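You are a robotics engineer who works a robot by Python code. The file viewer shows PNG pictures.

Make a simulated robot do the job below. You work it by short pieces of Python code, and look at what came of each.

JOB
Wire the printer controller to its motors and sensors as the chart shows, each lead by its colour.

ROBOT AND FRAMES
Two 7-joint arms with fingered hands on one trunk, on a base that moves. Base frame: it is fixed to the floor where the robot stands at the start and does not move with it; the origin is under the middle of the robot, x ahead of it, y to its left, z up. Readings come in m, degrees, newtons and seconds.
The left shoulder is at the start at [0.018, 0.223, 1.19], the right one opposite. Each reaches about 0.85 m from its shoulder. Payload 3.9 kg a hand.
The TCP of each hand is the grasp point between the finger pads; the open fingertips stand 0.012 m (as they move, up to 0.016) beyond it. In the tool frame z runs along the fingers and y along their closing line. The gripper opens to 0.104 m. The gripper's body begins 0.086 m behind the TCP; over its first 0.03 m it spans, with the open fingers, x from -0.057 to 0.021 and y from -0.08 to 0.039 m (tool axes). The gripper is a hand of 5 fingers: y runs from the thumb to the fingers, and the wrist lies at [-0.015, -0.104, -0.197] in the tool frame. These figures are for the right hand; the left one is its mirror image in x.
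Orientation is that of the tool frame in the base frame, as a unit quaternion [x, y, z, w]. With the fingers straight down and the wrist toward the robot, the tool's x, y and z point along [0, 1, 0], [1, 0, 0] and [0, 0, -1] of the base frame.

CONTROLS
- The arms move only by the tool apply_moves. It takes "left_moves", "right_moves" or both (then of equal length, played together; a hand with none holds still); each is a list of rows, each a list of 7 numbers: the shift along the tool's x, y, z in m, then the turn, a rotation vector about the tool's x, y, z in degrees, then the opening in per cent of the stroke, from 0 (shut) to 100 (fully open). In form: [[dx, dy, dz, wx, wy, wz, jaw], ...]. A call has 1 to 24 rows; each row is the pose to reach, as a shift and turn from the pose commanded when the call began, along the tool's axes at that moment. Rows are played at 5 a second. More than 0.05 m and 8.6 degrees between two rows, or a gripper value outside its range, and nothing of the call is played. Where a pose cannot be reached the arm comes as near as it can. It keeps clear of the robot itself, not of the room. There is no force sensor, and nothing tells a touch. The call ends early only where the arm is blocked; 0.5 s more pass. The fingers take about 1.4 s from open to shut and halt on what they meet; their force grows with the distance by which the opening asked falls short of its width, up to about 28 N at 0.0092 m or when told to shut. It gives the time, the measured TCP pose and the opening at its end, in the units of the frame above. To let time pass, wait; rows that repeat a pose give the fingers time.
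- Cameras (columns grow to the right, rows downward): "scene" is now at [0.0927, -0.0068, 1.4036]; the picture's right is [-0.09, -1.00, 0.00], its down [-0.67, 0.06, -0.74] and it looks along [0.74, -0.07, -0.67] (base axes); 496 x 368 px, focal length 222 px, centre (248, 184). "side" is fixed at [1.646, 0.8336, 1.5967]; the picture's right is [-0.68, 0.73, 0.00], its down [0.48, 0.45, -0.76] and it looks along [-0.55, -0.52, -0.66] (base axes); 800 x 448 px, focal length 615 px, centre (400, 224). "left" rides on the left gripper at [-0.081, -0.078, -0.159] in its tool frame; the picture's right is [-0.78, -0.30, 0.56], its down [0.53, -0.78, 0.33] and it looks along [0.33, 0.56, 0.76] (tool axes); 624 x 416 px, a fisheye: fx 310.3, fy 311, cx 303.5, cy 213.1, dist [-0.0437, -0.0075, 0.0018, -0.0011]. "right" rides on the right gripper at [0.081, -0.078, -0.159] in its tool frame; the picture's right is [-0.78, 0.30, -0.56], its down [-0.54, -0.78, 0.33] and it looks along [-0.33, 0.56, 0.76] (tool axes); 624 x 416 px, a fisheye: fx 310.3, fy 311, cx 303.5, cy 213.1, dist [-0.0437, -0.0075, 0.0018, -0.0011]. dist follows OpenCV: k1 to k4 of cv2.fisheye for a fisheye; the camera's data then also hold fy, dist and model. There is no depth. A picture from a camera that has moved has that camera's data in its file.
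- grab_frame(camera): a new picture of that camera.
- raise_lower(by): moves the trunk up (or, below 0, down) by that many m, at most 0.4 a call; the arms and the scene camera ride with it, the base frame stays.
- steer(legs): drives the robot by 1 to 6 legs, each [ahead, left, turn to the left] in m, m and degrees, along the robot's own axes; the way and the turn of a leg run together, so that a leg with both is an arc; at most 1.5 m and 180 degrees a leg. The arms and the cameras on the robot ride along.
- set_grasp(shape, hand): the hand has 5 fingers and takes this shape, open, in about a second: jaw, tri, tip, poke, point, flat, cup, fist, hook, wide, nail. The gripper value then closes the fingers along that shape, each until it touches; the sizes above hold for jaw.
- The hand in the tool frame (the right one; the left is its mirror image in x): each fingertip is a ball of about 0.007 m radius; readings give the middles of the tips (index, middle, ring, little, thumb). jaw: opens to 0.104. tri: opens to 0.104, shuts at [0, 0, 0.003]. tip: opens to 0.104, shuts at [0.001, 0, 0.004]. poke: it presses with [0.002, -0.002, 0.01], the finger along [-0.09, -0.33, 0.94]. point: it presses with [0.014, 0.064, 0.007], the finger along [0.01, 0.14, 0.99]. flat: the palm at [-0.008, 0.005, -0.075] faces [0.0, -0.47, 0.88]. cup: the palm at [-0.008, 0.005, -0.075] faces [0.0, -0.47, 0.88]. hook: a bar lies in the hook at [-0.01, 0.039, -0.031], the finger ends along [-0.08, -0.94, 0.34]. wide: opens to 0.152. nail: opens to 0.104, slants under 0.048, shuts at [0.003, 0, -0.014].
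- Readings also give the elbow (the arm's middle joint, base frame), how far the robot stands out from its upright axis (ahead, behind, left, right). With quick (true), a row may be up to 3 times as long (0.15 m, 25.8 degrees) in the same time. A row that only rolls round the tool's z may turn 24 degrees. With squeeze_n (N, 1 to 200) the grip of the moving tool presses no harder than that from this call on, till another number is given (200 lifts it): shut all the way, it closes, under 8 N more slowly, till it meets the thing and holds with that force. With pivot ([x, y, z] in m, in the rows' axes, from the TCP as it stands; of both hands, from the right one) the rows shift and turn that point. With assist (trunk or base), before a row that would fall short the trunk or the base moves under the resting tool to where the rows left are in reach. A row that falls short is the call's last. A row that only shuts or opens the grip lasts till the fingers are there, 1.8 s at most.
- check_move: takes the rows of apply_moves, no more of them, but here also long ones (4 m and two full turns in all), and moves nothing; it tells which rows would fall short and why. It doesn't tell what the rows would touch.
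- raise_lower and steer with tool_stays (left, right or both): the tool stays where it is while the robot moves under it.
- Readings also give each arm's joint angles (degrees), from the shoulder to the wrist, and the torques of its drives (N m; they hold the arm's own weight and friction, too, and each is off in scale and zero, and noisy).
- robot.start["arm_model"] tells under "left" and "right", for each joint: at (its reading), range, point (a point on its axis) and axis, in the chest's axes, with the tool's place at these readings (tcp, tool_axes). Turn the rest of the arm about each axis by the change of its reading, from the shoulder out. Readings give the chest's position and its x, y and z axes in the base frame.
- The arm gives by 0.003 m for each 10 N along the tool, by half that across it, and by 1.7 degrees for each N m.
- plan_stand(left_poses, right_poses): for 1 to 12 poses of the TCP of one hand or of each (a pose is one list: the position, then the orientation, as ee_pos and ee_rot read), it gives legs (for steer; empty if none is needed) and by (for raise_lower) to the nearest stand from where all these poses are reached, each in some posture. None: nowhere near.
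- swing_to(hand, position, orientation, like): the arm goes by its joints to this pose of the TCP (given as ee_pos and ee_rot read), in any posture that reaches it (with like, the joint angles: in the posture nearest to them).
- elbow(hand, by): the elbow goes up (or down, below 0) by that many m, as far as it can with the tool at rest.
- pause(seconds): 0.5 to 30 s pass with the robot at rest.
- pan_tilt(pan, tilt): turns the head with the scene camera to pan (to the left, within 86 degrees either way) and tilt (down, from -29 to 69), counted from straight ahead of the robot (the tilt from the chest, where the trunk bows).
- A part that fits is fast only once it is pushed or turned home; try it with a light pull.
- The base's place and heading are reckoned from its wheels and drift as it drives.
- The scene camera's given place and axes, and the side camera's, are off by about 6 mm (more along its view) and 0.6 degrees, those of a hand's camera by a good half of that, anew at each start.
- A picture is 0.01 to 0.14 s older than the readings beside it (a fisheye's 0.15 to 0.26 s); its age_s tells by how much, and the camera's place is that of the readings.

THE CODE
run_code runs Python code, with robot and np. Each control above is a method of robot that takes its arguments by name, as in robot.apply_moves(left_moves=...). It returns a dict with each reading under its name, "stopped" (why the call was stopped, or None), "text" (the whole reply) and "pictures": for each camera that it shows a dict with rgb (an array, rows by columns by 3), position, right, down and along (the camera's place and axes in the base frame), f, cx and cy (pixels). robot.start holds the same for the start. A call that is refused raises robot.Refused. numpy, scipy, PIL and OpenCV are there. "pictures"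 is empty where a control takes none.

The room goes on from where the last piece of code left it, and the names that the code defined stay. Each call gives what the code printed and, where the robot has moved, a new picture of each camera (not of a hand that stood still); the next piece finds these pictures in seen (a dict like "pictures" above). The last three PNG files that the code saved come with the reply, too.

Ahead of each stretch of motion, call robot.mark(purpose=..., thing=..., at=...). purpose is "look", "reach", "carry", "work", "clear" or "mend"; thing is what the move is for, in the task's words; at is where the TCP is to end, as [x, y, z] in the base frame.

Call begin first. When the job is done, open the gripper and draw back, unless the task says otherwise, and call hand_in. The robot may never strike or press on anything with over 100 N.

Request:
begin()

```text
The code runs in /workdir/runs/start0.
time_s: 0.0
left_ee_pos: [0.4886, 0.2584, 0.8511]
left_ee_rot: [0.707, 0.707, 0.0, 0.0]
left_gripper_width: 0.1038
left_shape: jaw
left_fingertips: [[-0.0057, 0.0582, 0.0031], [0.0118, 0.0583, 0.0038], [0.0284, 0.0605, -0.001], [0.0424, 0.0569, -0.0189], [0.0001, -0.0593, 0.0023]]
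left_joint angles: [19.1, 23.4, -9.4, 109.8, 18.4, -85.8, 16.0]
left_joint torques: [11.59, 3.14, 3.11, 6.09, -0.16, 0.7, -0.13]
left_elbow: [0.1284, 0.3526, 0.9067]
right_ee_pos: [0.3237, -0.1768, 0.8702]
right_ee_rot: [0.707, 0.707, 0.0, 0.0]
right_gripper_width: 0.1035
right_shape: jaw
right_fingertips: [[0.0063, 0.0579, 0.0022], [-0.0108, 0.0589, 0.004], [-0.0294, 0.0587, 0.0008], [-0.0431, 0.0572, -0.0195], [0.0005, -0.0589, 0.0023]]
right_joint angles: [-5.3, 0.2, -8.5, 143.3, -5.9, -99.7, 5.3]
right_joint torques: [3.84, -1.03, -0.09, 5.11, 0.0, 0.85, -0.04]
right_elbow: [0.0021, -0.2212, 0.8605]
trunk travel left (down, up): [-0.305, 0.087]
robot x, y, heading: [-0.001, 0.0029, 0.1]
stands out: [0.565, 0.365, 0.419, 0.277]
chest position: [-0.0219, 0.0007, 1.1894]
chest axes: [[0.9996, 0.0, -0.0283], [0.0, 1.0, -0.0006], [0.0283, 0.0006, 0.9996]]
head pan, tilt: [-4.9, 40.7]
at 0 s; pictures: scene, right, left, side
```

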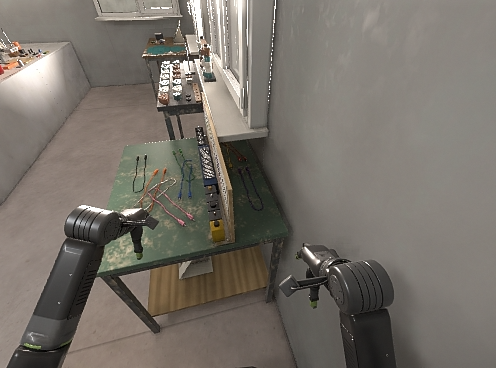

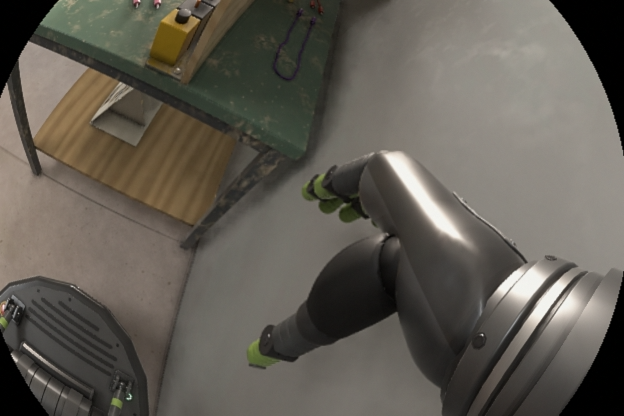

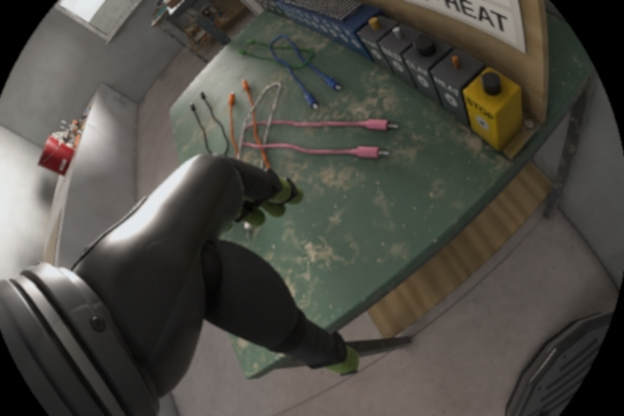

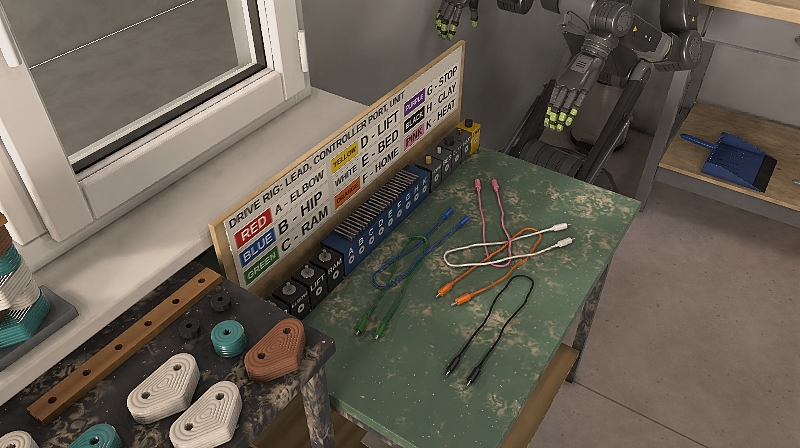

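```python
import cv2, os
from PIL import Image
print(robot.start.keys())
P=robot.start['pictures']
for k,v in P.items():
    print(k,{a:(b if a!='rgb' else b.shape) for a,b in v.items()})
def crop(p,box,s,name):
    im=Image.fromarray(p['rgb'] if isinstance(p,dict) else p).crop(box)
    im=im.resize((int(im.width*s),int(im.height*s)),Image.LANCZOS); im.save(name); return name
crop(P['side'],(200,30,650,420),3,'a.png')
crop(P['scene'],(90,90,310,300),5,'b.png')
print(robot.start['arm_model'])
print(os.getcwd())
```

```text
dict_keys(['stopped', 'text', 'time_s', 'left_ee_pos', 'left_ee_rot', 'left_gripper_width', 'left_shape', 'left_fingertips', 'left_joint angles', 'left_joint torques', 'left_elbow', 'right_ee_pos', 'right_ee_rot', 'right_gripper_width', 'right_shape', 'right_fingertips', 'right_joint angles', 'right_joint torques', 'right_elbow', 'trunk travel left (down, up)', 'robot x, y, heading', 'stands out', 'chest position', 'chest axes', 'head pan, tilt', 'pictures', 'arm_model'])
scene {'position': array([ 0.0927, -0.0068,  1.4036]), 'right': array([-0.0862, -0.9963,  0.0031]), 'down': array([-0.671 ,  0.0558, -0.7394]), 'along': array([ 0.7364, -0.0658, -0.6733]), 'f': 221.8, 'cx': 248.0, 'cy': 184.0, 'age_s': 0.046, 'rgb': (368, 496, 3)}
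right {'position': array([ 0.2453, -0.0946,  1.0286]), 'right': array([ 0.2949, -0.7758,  0.5577]), 'down': array([-0.7766, -0.5347, -0.3332]), 'along': array([ 0.5568, -0.3349, -0.7602]), 'f': 310.3, 'cx': 303.5, 'cy': 213.1, 'fy': 311.0, 'dist': array([-0.0437, -0.0075,  0.0018, -0.0011]), 'model': 'fisheye', 'age_s': 0.232, 'rgb': (416, 624, 3)}
left {'position': array([0.4102, 0.1777, 1.0101]), 'right': array([-0.2954, -0.7769, -0.5561]), 'down': array([-0.7766,  0.5343, -0.3337]), 'along': array([ 0.5564,  0.3333, -0.7611]), 'f': 310.3, 'cx': 303.5, 'cy': 213.1, 'fy': 311.0, 'dist': array([-0.0437, -0.0075,  0.0018, -0.0011]), 'model': 'fisheye', 'age_s': 0.207, 'rgb': (416, 624, 3)}
side {'position': array([1.646 , 0.8336, 1.5967]), 'right': array([-0.6845,  0.729 ,  0.    ]), 'down': array([ 0.4778,  0.4485, -0.7554]), 'along': array([-0.5507, -0.517 , -0.6553]), 'f': 615.4, 'cx': 400.0, 'cy': 224.0, 'age_s': 0.079, 'rgb': (448, 800, 3)}
{'left': {'at': [19.1, 23.36, -9.35, 109.84, 18.37, -85.77, 16.01], 'range': [[-66.0, 170.0], [-23.0, 147.0], [-147.0, 147.0], [2.0, 144.0], [-164.0, 164.0], [-115.0, 115.0], [-172.0, 172.0]], 'point': [[0.0403, 0.1528, 0.0007], [0.0403, 0.2223, 0.0008], [0.0698, 0.2613, -0.0845], [0.1577, 0.3494, -0.2782], [0.2468, 0.3292, -0.2404], [0.4103, 0.2726, -0.1293], [0.4446, 0.2726, -0.1723]], 'axis': [[0.0, -1.0, -0.0006], [0.9451, -0.0002, 0.3269], [-0.3001, -0.3971, 0.8673], [-0.0257, -0.9056, -0.4234], [-0.7951, 0.2752, -0.5404], [-0.2153, -0.9611, -0.1727], [-0.624, -0.0007, 0.7814]], 'slides': [False, False, False, False, False, False, False], 'tcp': [0.5202, 0.2578, -0.3235], 'tool_axes': [[-0.0002, 1.0, 0.0007], [0.9996, 0.0002, 0.0281], [0.0281, 0.0007, -0.9996]]}, 'right': {'at': [-5.26, 0.17, -8.51, 143.31, -5.85, -99.66, 5.28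], 'range': [[-66.0, 170.0], [-23.0, 147.0], [-147.0, 147.0], [2.0, 144.0], [-164.0, 164.0], [-115.0, 115.0], [-172.0, 172.0]], 'point': [[0.0403, -0.1543, 0.0005], [0.0403, -0.2238, 0.0005], [0.0313, -0.224, -0.0974], [0.0299, -0.2216, -0.3276], [0.1087, -0.2105, -0.2689], [0.2448, -0.1919, -0.116], [0.2792, -0.1919, -0.1589]], 'axis': [[0.0, -1.0, -0.0006], [-0.9958, -0.0001, 0.0919], [-0.0919, -0.0023, -0.9958], [0.1476, -0.989, -0.0114], [0.6622, 0.0903, 0.7439], [0.072, -0.9958, 0.0568], [0.6242, 0.0005, -0.7812]], 'slides': [False, False, False, False, False, False, False], 'tcp': [0.3548, -0.1768, -0.3102], 'tool_axes': [[-0.0001, 1.0, 0.0006], [0.9996, 0.0001, 0.0284], [0.0284, 0.0006, -0.9996]]}}
/workdir/runs/start0
at 0 s; pictures: a.png, b.png
```

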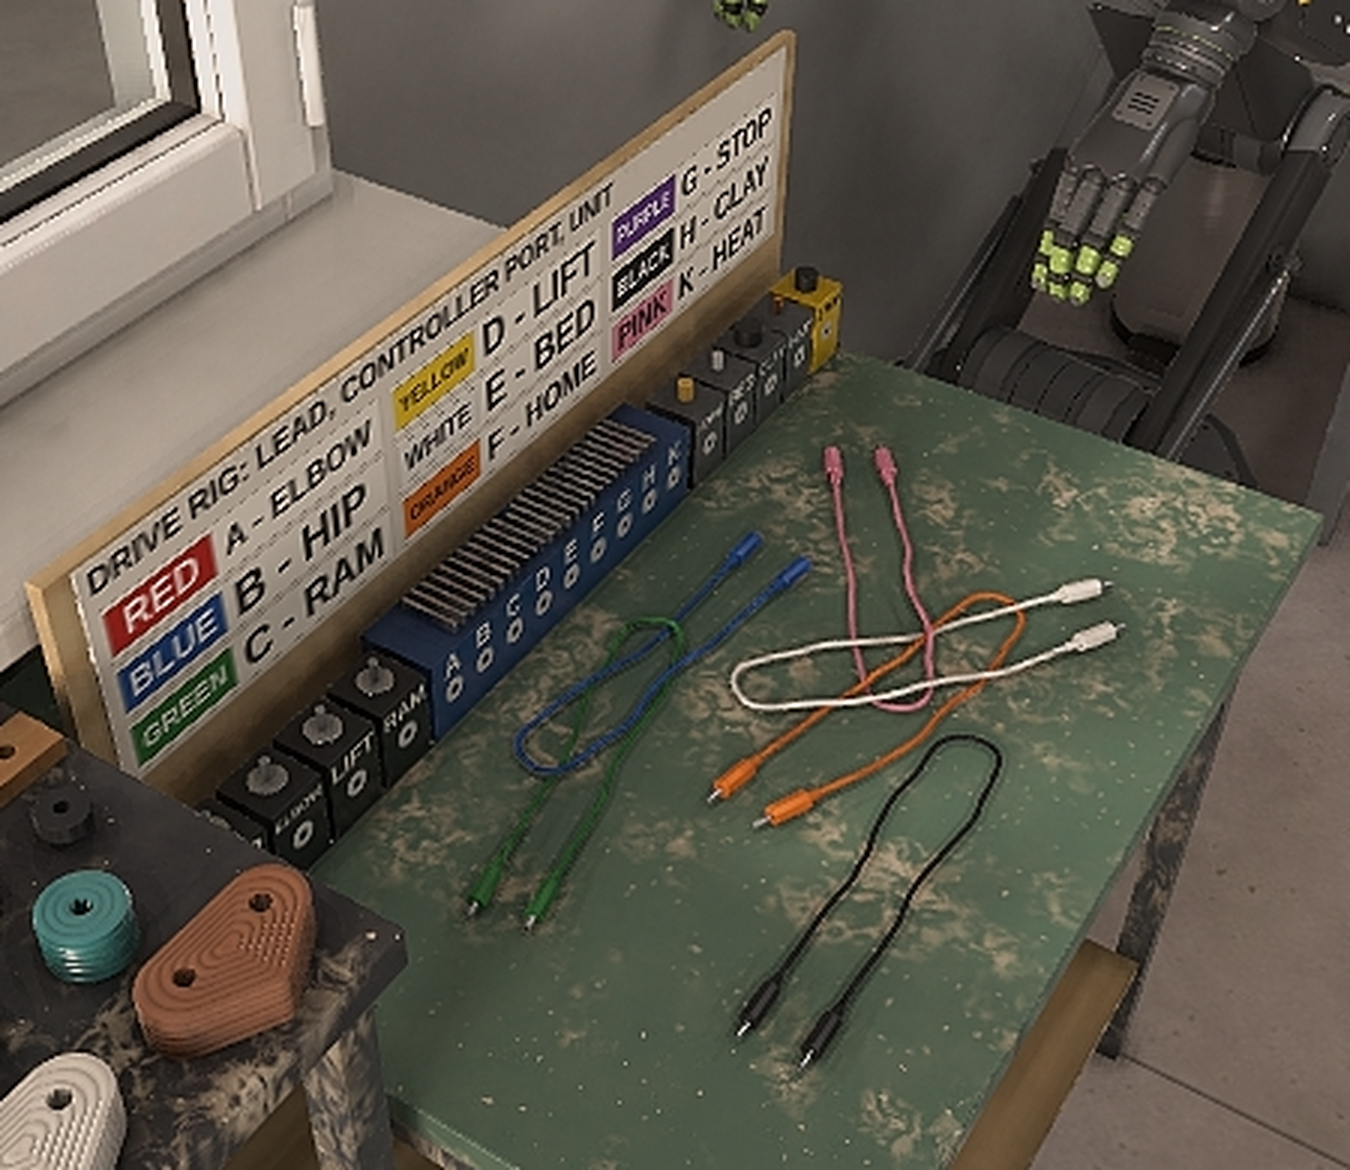

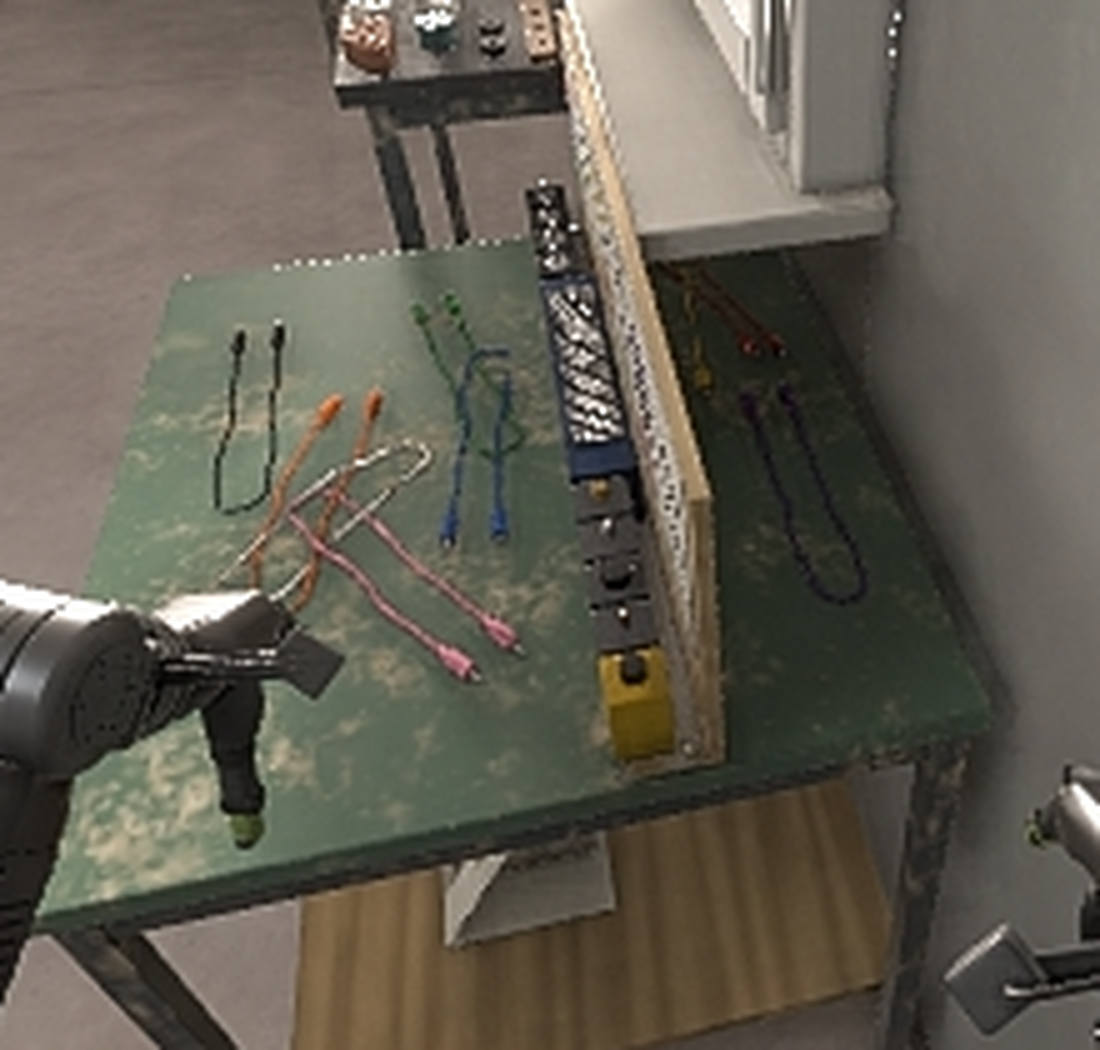

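```python
from scipy.spatial.transform import Rotation as Rot
np.set_printoptions(precision=4,suppress=True,linewidth=160)
def camR(p): 
    R=np.array([p['right'],p['down'],p['along']],float).T
    u,s,vt=np.linalg.svd(R); return u@vt
def ray(p,u,v):
    if p.get('model')=='fisheye':
        x=(u-p['cx'])/p['f']; y=(v-p['cy'])/p['fy']; td=np.hypot(x,y); k=p['dist']; t=td
        for _ in range(30):
            t=td/(1+k[0]*t**2+k[1]*t**4+k[2]*t**6+k[3]*t**8)
        d=np.array([x/td*np.sin(t),y/td*np.sin(t),np.cos(t)]) if td>1e-9 else np.array([0,0,1.])
    else:
        d=np.array([(u-p['cx'])/p['f'],(v-p['cy'])/p['f'],1.]); d/=np.linalg.norm(d)
    return np.array(p['position'],float),camR(p)@d
def proj(p,X):
    X=np.asarray(X,float); c=(X-p['position'])@camR(p)
    if p.get('model')=='fisheye':
        r=np.hypot(c[...,0],c[...,1])+1e-12; t=np.arctan2(r,c[...,2]); k=p['dist']
        td=t*(1+k[0]*t**2+k[1]*t**4+k[2]*t**6+k[3]*t**8)
        return np.stack([p['cx']+p['f']*td*c[...,0]/r,p['cy']+p['fy']*td*c[...,1]/r],-1)
    return np.stack([p['cx']+p['f']*c[...,0]/c[...,2],p['cy']+p['f']*c[...,1]/c[...,2]],-1)
def tri(obs):
    A=np.zeros((3,3));b=np.zeros(3)
    for p,u,v in obs:
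        o,d=ray(p,u,v);M=np.eye(3)-np.outer(d,d);A+=M;b+=M@o
    X=np.linalg.solve(A,b)
    return X,[np.round(proj(p,X)-[u,v],1) for p,u,v in obs]
def onz(p,u,v,z):
    o,d=ray(p,u,v);return o+d*(z-o[2])/d[2]
S0=P['side'];C0=P['scene'];L0=P['left'];R0=P['right']
def sa(u,v): return (S0,200+u/3-.5,30+v/3-.5)
def sb(u,v): return (C0,90+u/5-.5,90+v/5-.5)
print('black1',tri([sa(760,1005),sb(279,338)]))
print('black2',tri([sa(822,1035),sb(239,343)]))
print('pink1',tri([sa(833,461),sb(501,632),(L0,376,124)]))
print('pink2',tri([sa(884,461),sb(457,661),(L0,367,152)]))
print('orange1',tri([sa(738,778),sb(374,403),(L0,246,87)]))
print('corner',tri([sa(1323,516),(L0,248,377)]))
print('stopknob',tri([sa(806,272),sb(632,665),(L0,491,79),(R0,183,12)]))
print('boardtop',tri([sa(790,32),sb(700,497)]))
crop(L0,(140,0,624,280),3,'a.png')
crop(R0,(100,0,400,260),4,'b.png')
crop(C0,(180,100,300,240),9,'c.png')
```

```text
black1 (array([1.11  , 0.4553, 0.7093]), [array([-0.5, -0.2]), array([-0.2,  0.1])])
black2 (array([1.1025, 0.4947, 0.7104]), [array([-0.7, -0.2]), array([-0.2,  0.1])])
pink1 (array([0.6747, 0.1716, 0.7173]), [array([-0. , -0.1]), array([0.3, 0.1]), array([-0.9,  0.2])])
pink2 (array([0.6472, 0.2013, 0.7174]), [array([ 0.2, -0.1]), array([0.5, 0.3]), array([-1.7, -0.3])])
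orange1 (array([0.9829, 0.3309, 0.7111]), [array([-0.9, -0.2]), array([-0.1,  0.5]), array([-0.9, -0.3])])
corner (array([0.4623, 0.4775, 0.7029]), [array([-2.2,  0.8]), array([-2.4,  2.5])])
stopknob (array([0.5713, 0.0586, 0.796 ]), [array([ 1. , -0.1]), array([0.4, 0.1]), array([-1.4,  0.7]), array([1.8, 0.2])])
boardtop (array([0.5449, 0.0035, 0.9766]), [array([0.5, 0.3]), array([ 0.4, -0.3])])
at 0 s; pictures: a.png, b.png, c.png
```

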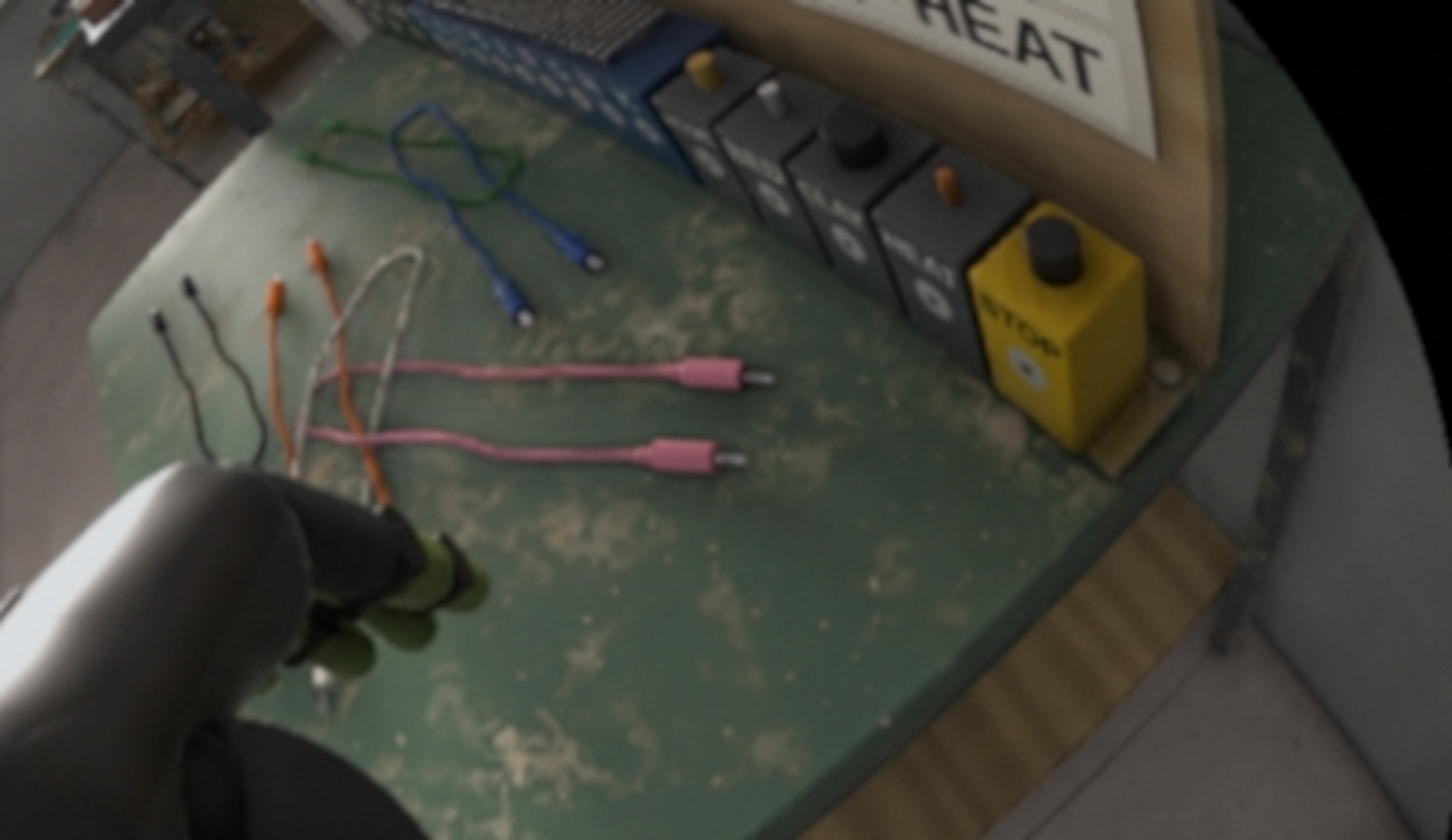

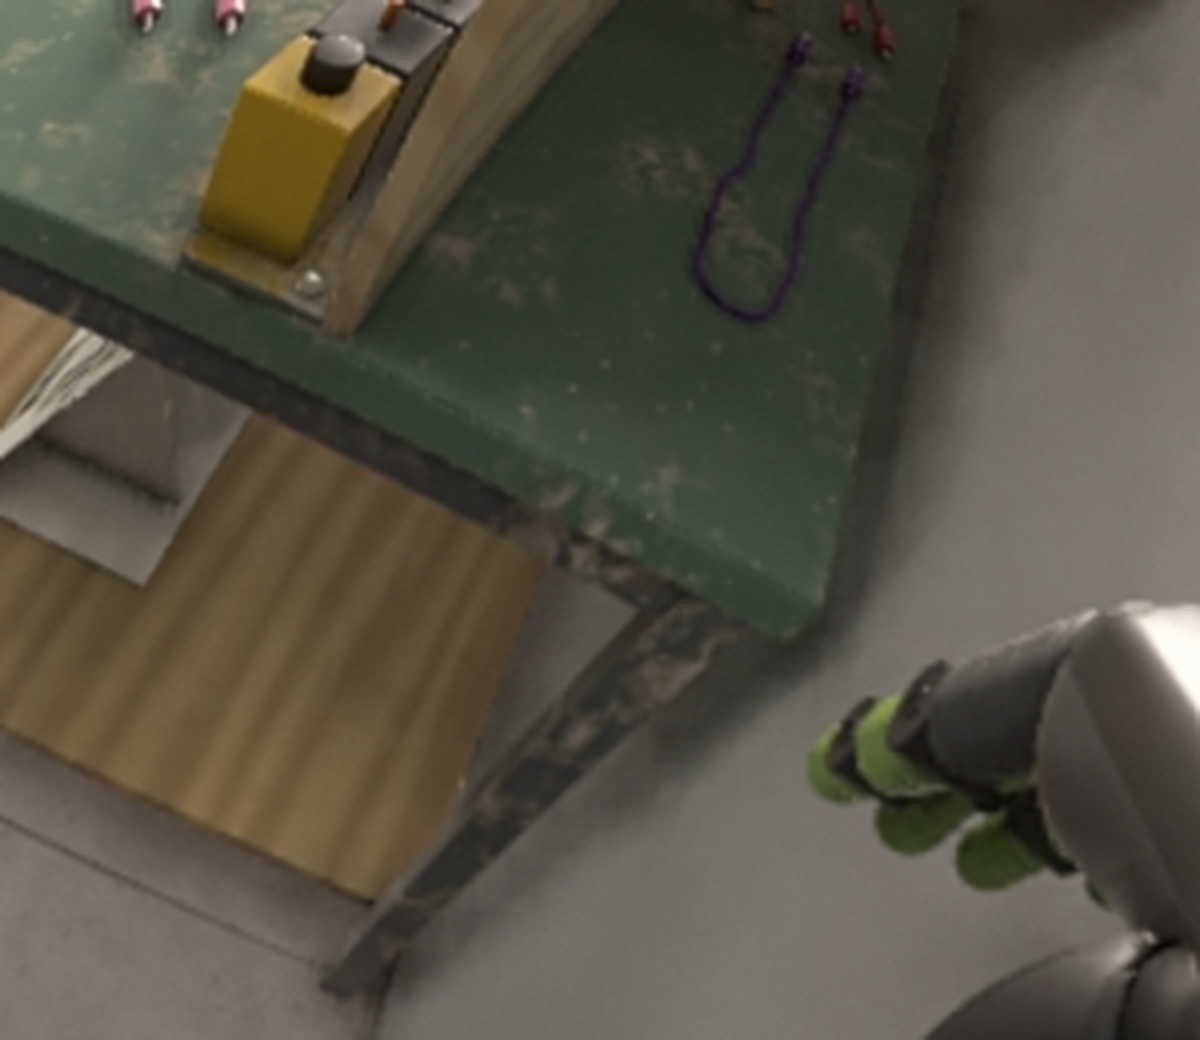

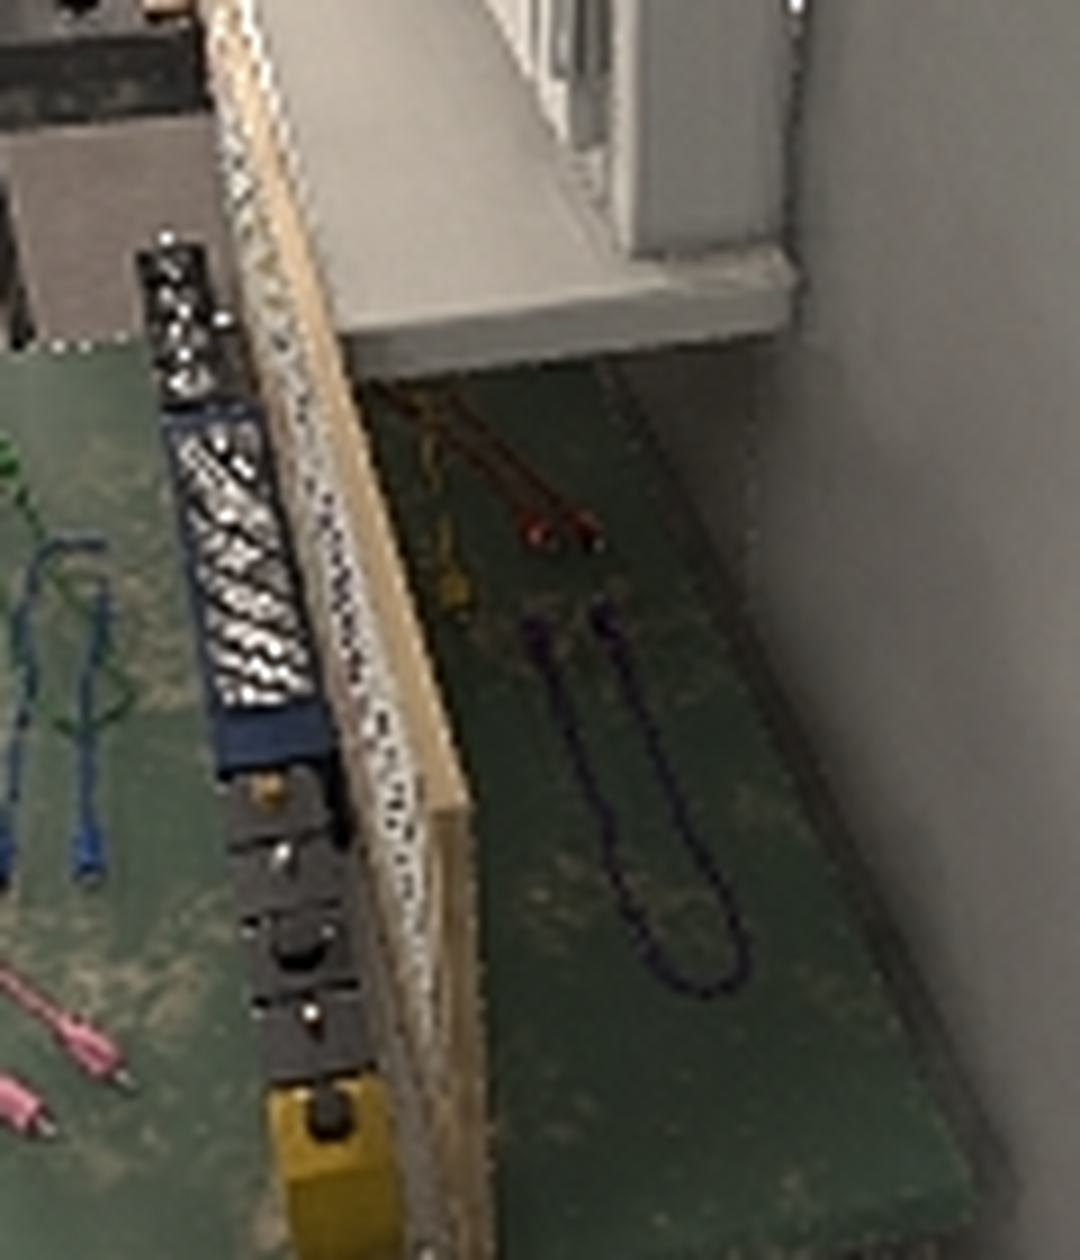

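```python
def sc(u,v): return (C0,180+u/9-.5,100+v/9-.5)
def sr(u,v): return (R0,100+u/4-.5,v/4-.5)
def sl(u,v): return (L0,140+u/3-.5,v/3-.5)
ZT=0.706
print('corner near wall',onz(*sr(822,597),ZT),onz(*sb(990,710),ZT),tri([sr(822,597),sb(990,710)]))
print('far left',onz(*sb(182,278),ZT)); print('far back',onz(*sc(590,362),ZT))
print('board foot',onz(*sr(352,335),ZT),onz(*sr(187,262),ZT),onz(*sl(1115,478),ZT))
print('purple',tri([sr(798,50),sc(538,638)]),tri([sr(851,85),sc(606,622)]),tri([sr(752,320),sc(706,995)]))
print('red',tri([sr(850,14),sc(540,530)]),tri([sr(881,38),sc(586,527)]))
print('yellow',onz(*sc(455,588),ZT+.006), onz(*sc(430,400),ZT))
print('sill corner', tri([sa(333,168),sc(790,252)]))
for n,a,l in [('STOP',(828,328),(1026,368)),('HEAT',(800,356),(932,298)),('CLAY',(770,383),(847,243)),('BED',(741,412),(776,200)),('HOME',(710,441),(710,160)),('K',(674,474),(648,130))]:
    print(n,tri([sa(*a),sl(*l)]))
print('board far top',tri([sa(27,583),sc(205,5)]))
for n,a in [('K',(674,474)),('H',(649,500)),('G',(624,525)),('F',(598,551)),('E',(571,577)),('D',(544,604)),('C',(515,631)),('B',(485,659)),('A',(454,688)),('RAM',(407,734)),('LIFT',(357,783)),('ELBOW',(303,834))]:
    print(n,onz(*sa(*a),0.745))
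crop(S0,(180,60,420,330),5,'a.png')
crop(C0,(120,0,330,170),6,'b.png')
```

```text
corner near wall [ 0.5839 -0.2008  0.706 ] [ 0.5773 -0.2009  0.706 ] (array([ 0.5644, -0.1952,  0.7246]), [array([0.3, 0.2]), array([-0.1,  0. ])])
far left [1.246  0.5981 0.706 ]
far back [ 1.2491 -0.0913  0.706 ]
board foot [0.5531 0.0018 0.706 ] [0.5384 0.0712 0.706 ] [0.537 0.065 0.706]
purple (array([ 0.9417, -0.0388,  0.7205]), [array([0.3, 0.1]), array([-0.1,  0.1])]) (array([ 0.96  , -0.0771,  0.7146]), [array([0.4, 0.1]), array([-0.2,  0.1])]) (array([ 0.6912, -0.1092,  0.7106]), [array([-4.1, -1.6]), array([ 1.8, -0.6])])
red (array([ 1.0326, -0.0438,  0.7263]), [array([0.9, 0.3]), array([-0.4,  0.2])]) (array([ 1.0362, -0.0703,  0.7241]), [array([1. , 0.3]), array([-0.5,  0.2])])
yellow [1.0018 0.0045 0.712 ] [1.2109 0.0154 0.706 ]
sill corner (array([ 0.9005, -0.1472,  0.9562]), [array([-4.7, -5.2]), array([-2.4,  2.8])])
STOP (array([0.5684, 0.08  , 0.7499]), [array([-0.2, -0.2]), array([-0.3,  0.5])])
HEAT (array([0.6151, 0.0872, 0.7485]), [array([-0.3, -0.3]), array([-0.4,  0.8])])
CLAY (array([0.6615, 0.0944, 0.7481]), [array([-0.1, -0.1]), array([-0.1,  0.2])])
BED (array([0.7064, 0.1015, 0.7468]), [array([-0.2, -0.1]), array([-0.1,  0.3])])
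HOME (array([0.7531, 0.1089, 0.7479]), [array([-0.3, -0.3]), array([-0.3,  0.6])])
K (array([0.8035, 0.1173, 0.7479]), [array([-0.1, -0.1]), array([-0. ,  0.1])])
board far top (array([1.3091, 0.1209, 0.9436]), [array([10.4,  8.1]), array([ 2.5, -2.9])])
K [0.8007 0.1151 0.745 ]
H [0.8371 0.1226 0.745 ]
G [0.8715 0.1289 0.745 ]
F [0.906  0.1354 0.745 ]
E [0.9399 0.1411 0.745 ]
D [0.9735 0.1474 0.745 ]
C [1.0069 0.1524 0.745 ]
B [1.0403 0.1575 0.745 ]
A [1.0738 0.1627 0.745 ]
RAM [1.1237 0.1715 0.745 ]
LIFT [1.174  0.1805 0.745 ]
ELBOW [1.2243 0.1884 0.745 ]
at 0 s; pictures: a.png, b.png
```

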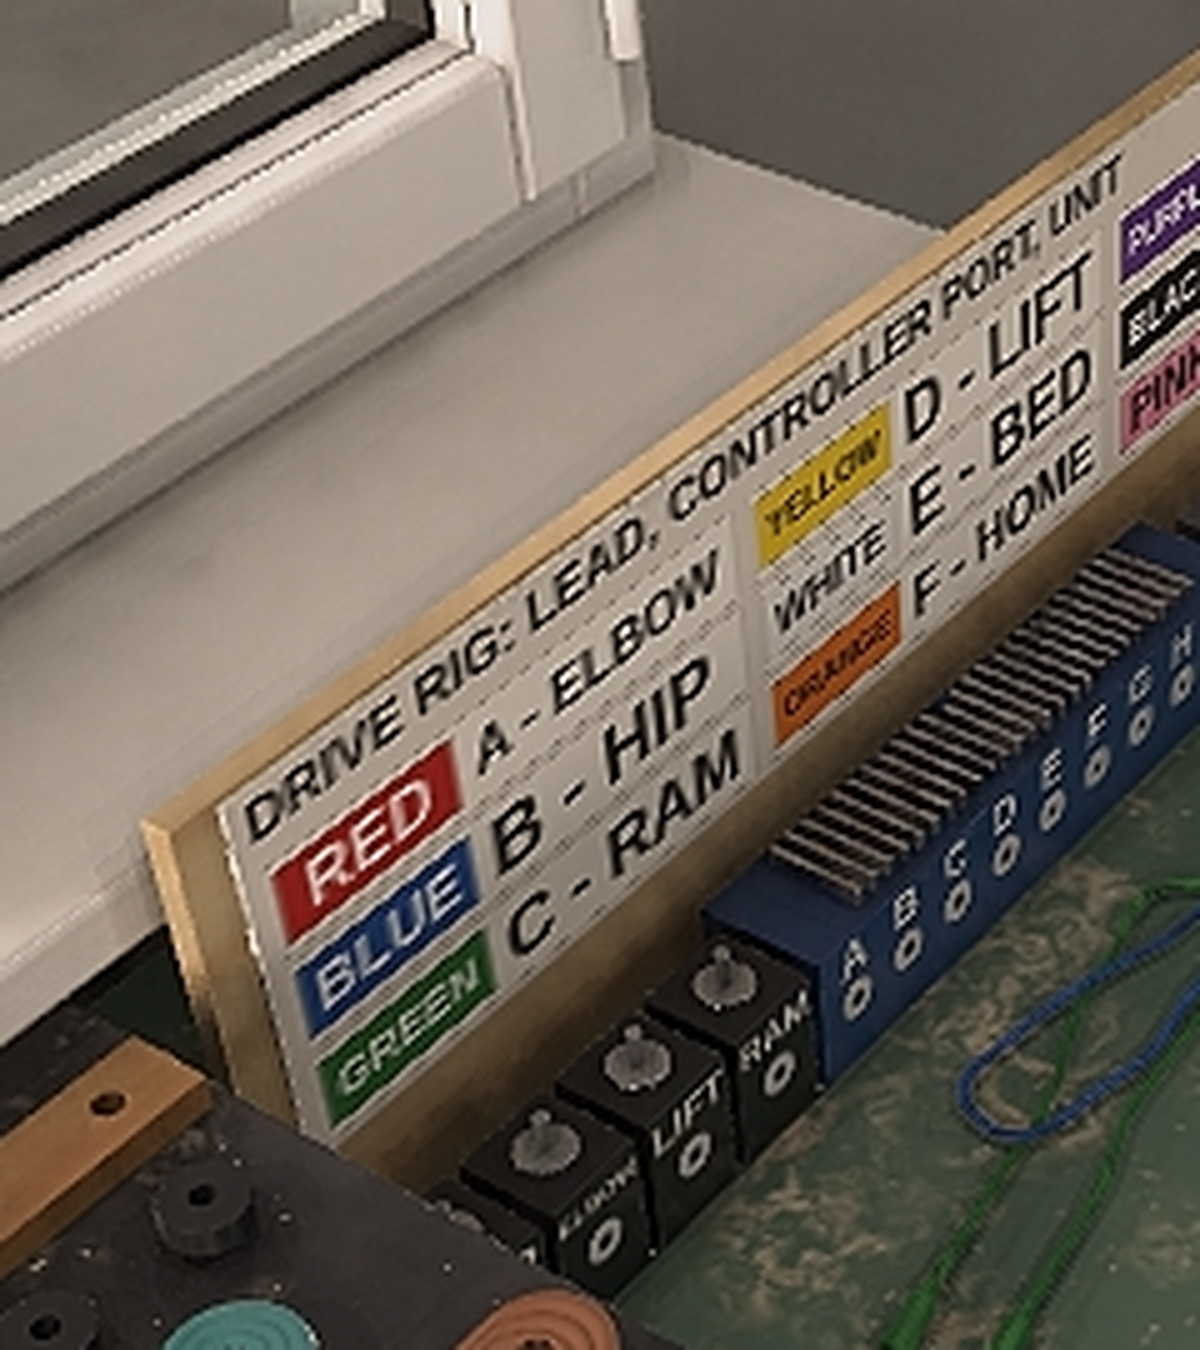

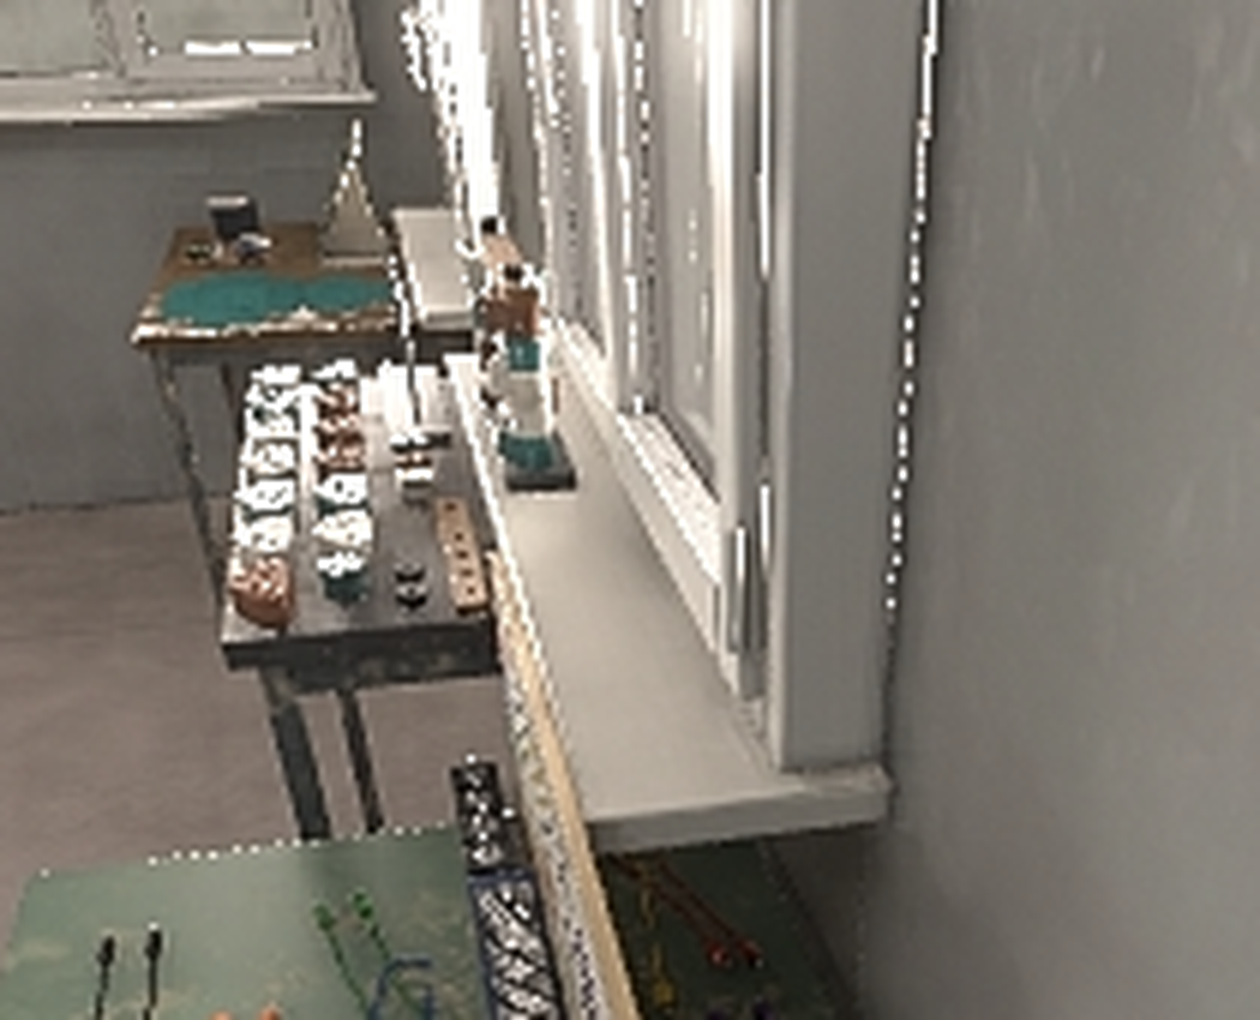

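```python
ANG=np.radians(9.1); O=np.array([0.5684,0.080,0.0])
U=np.array([np.cos(ANG),np.sin(ANG),0]);N=np.array([-np.sin(ANG),np.cos(ANG),0]);Z=np.array([0,0,1.])
RT=np.array([U,N,Z]).T
def toT(X): return (np.asarray(X)-O)@RT
def frT(x): return O+np.asarray(x)@RT.T
def s5(u,v): return (S0,180+u/5-.5,60+v/5-.5)
def s6(u,v): return (C0,120+u/6-.5,v/6-.5)
def line2(obs,ax):
    # line along axis ax in rig frame: solve other two coordinates
    k=[i for i in range(3) if i!=ax];A=[];b=[]
    for p,u,v in obs:
        o,d=ray(p,u,v);o=toT(o)[k];d=(d@RT)[k];nn=np.array([-d[1],d[0]]);nn/=np.linalg.norm(nn);A.append(nn);b.append(nn@o)
    return np.linalg.lstsq(np.array(A),np.array(b),rcond=None)[0]
def onpl(ob,ax,val):
    o,d=ray(*ob);o=toT(o);d=d@RT;return o+d*(val-o[ax])/d[ax]
e=line2([s5(660,134),s5(940,230),sc(345,330),sc(600,303)],1);print('sill near top edge u,z',e)
print('sill underside',onpl(sc(360,380),0,e[0]),onpl(sc(795,325),0,e[0]))
print('sill front edge',onpl(s5(0,950),2,e[1]),onpl(s5(150,850),2,e[1]),onpl(s6(447,358),2,e[1]))
print('frame',onpl(s6(782,770),2,e[1]),onpl(s6(885,765),2,e[1]))
print('board top',toT(tri([sa(790,32),sb(700,497)])[0]),toT(tri([s5(150,822),s6(494,552)])[0]))
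for n,ob in [('wallcorner',sr(822,597)),('farleft',sb(182,278)),('farback',sc(590,362)),('bfoot',sr(352,335)),('nearleft',sa(1323,516)),('farleft2',(S0,400,447)),('front',sa(960,1165))]:
    print(n,onpl(ob,2,ZT))
for n,ob in [('pu1',sc(538,638)),('pu2',sc(606,622)),('puloop',sc(706,995)),('r1',sc(540,530)),('r2',sc(586,527)),('y',sc(455,588))]:
    print(n,onpl(ob,2,ZT+.006))
print('base rim')
for uv in [(0,300),(40,277),(80,287),(115,320),(140,365),(148,410)]:
    print([onz(R0,*uv,z)[:2] for z in (0.15,0.25)])
print([onz(L0,*uv,0.2)[:2] for uv in [(612,312),(570,325),(540,355),(515,400)]])
print('leg feet',toT(onz(*sr(335,990),0)),toT(onz(R0,36,174,0)),toT(tri([(C0,157,331),(R0,36,174)])[0]))
print('shelf',toT(tri([sr(370,903),(C0,267,288)])[0]),toT(tri([(R0,35,138),(C0,149,316)])[0]))
print('next table corner',toT(tri([sa(405,925),s6(222,645)])[0]))
```

```text
sill near top edge u,z [0.2979 0.9514]
sill underside [ 0.2979 -0.0888  0.9265] [ 0.2979 -0.2934  0.9263]
sill front edge [ 0.8052 -0.0888  0.9514] [ 0.7474 -0.0857  0.9514] [ 1.5217 -0.0736  0.9514]
frame [ 0.3355 -0.2247  0.9514] [ 0.3253 -0.2969  0.9514]
board top [-0.0353 -0.0718  0.9766] [ 0.753  -0.0691  0.9718]
wallcorner [-0.0291 -0.2797  0.706 ]
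farleft [0.751  0.4044 0.706 ]
farback [ 0.645  -0.2768  0.706 ]
bfoot [-0.0275 -0.0748  0.706 ]
nearleft [-0.0434  0.413   0.706 ]
farleft2 [0.772  0.2953 0.706 ]
front [0.6214 0.4272 0.706 ]
pu1 [ 0.3605 -0.1792  0.712 ]
pu2 [ 0.3653 -0.219   0.712 ]
puloop [ 0.089  -0.1979  0.712 ]
r1 [ 0.4593 -0.202   0.712 ]
r2 [ 0.4557 -0.2291  0.712 ]
y [ 0.416  -0.1431  0.712 ]
base rim
[array([0.0736, 0.2645]), array([0.0932, 0.2236])]
[array([0.2182, 0.1729]), array([0.2213, 0.1425])]
[array([0.2691, 0.0507]), array([0.2664, 0.0342])]
[array([ 0.2463, -0.0794]), array([ 0.2462, -0.0811])]
[array([ 0.1669, -0.1919]), array([ 0.1758, -0.1809])]
[array([ 0.0495, -0.2578]), array([ 0.0718, -0.2392])]
[array([ 0.2111, -0.1571]), array([ 0.2713, -0.0227]), array([0.2536, 0.083 ]), array([0.1777, 0.1833])]
leg feet [-0.0188 -0.2511  0.    ] [-0.0243  0.3811  0.    ] [-0.0265  0.3761  0.0108]
shelf [-0.0752 -0.2083  0.346 ] [0.0019 0.3676 0.1898]
next table corner [0.7752 0.1854 0.8999]
at 0 s; pictures: none, as the robot has not moved
```

```python
def ortho(p,u0,u1,n0,n1,z,res=0.0006):
    us=np.arange(u1,u0,-res);ns=np.arange(n0,n1,res)   # as seen from the table front: +u to the left, rig on top
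    uu,nn=np.meshgrid(us,ns);X=frT(np.stack([uu,nn,np.full_like(uu,z)],-1))
    q=proj(p,X).astype(np.float32)
    im=cv2.remap(p['rgb'],q[...,0],q[...,1],cv2.INTER_CUBIC)
    st=0.05 if (u1-u0)>0.25 else 0.01
    for u in np.arange(np.ceil(u0/st)*st,u1,st):
        x=int(round((u1-u)/res));cv2.line(im,(x,0),(x,8),(255,255,0),1);cv2.putText(im,'%.2f'%u,(x-14,20),0,0.35,(255,255,0),1)
    for n in np.arange(np.ceil(n0/st)*st,n1,st):
        y=int(round((n-n0)/res));cv2.line(im,(0,y),(8,y),(255,255,0),1);cv2.putText(im,'%.2f'%n,(10,y+4),0,0.35,(255,255,0),1)
    return im
Image.fromarray(ortho(S0,-0.06,0.8,-0.05,0.45,ZT+0.004)).save('a.png')
r=robot.check_move(right_moves=[[0,0.2,0,0,0,0,100]]);print(r)
q=[0.707,0.707,0,0]
print(robot.plan_stand(right_poses=[list(frT([0.43,-0.19,0.72]))+q]))
print(robot.plan_stand(left_poses=[list(frT([0.72,0.02,0.75]))+q]))
print('bench leg',onz(S0,640,212,0),toT(onz(S0,640,212,0)), 'counter',toT(onz(C0,90,87,0)),toT(onz(C0,0,210,0)))
crop(S0,(420,0,800,230),3.5,'b.png')
crop(C0,(270,220,420,368),7,'c.png')
```

```text
{'stopped': None, 'text': 'every row is in reach\nright fingertips at the last pose, as now bent (base frame): [[0.582, -0.17, 0.867], [0.583, -0.187, 0.866], [0.583, -0.204, 0.87], [0.581, -0.219, 0.889], [0.465, -0.176, 0.868]]', 'every row is in reach': '', 'right fingertips at the last pose, as now bent (base frame)': [[0.582, -0.17, 0.867], [0.583, -0.187, 0.866], [0.583, -0.204, 0.87], [0.581, -0.219, 0.889], [0.465, -0.176, 0.868]], 'pictures': {}}
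{'stopped': None, 'text': 'legs: [[0.225, 0.075, 0.0], [0.0, 0.0, 15.0]]\nby: -0.3', 'legs': [[0.225, 0.075, 0.0], [0.0, 0.0, 15.0]], 'by': -0.3, 'pictures': {}}
{'stopped': None, 'text': 'legs: [[0.75, 0.825, 0.0], [0.0, 0.0, -90.0]]\nby: -0.3', 'legs': [[0.75, 0.825, 0.0], [0.0, 0.0, -90.0]], 'by': -0.3, 'pictures': {}}
bench leg [-0.4152  0.2317  0.    ] [-0.9472  0.3054  0.    ] counter [4.202  1.7397 0.    ] [1.1924 1.6849 0.    ]
at 0 s; pictures: scene, side, a.png, b.png, c.png
```

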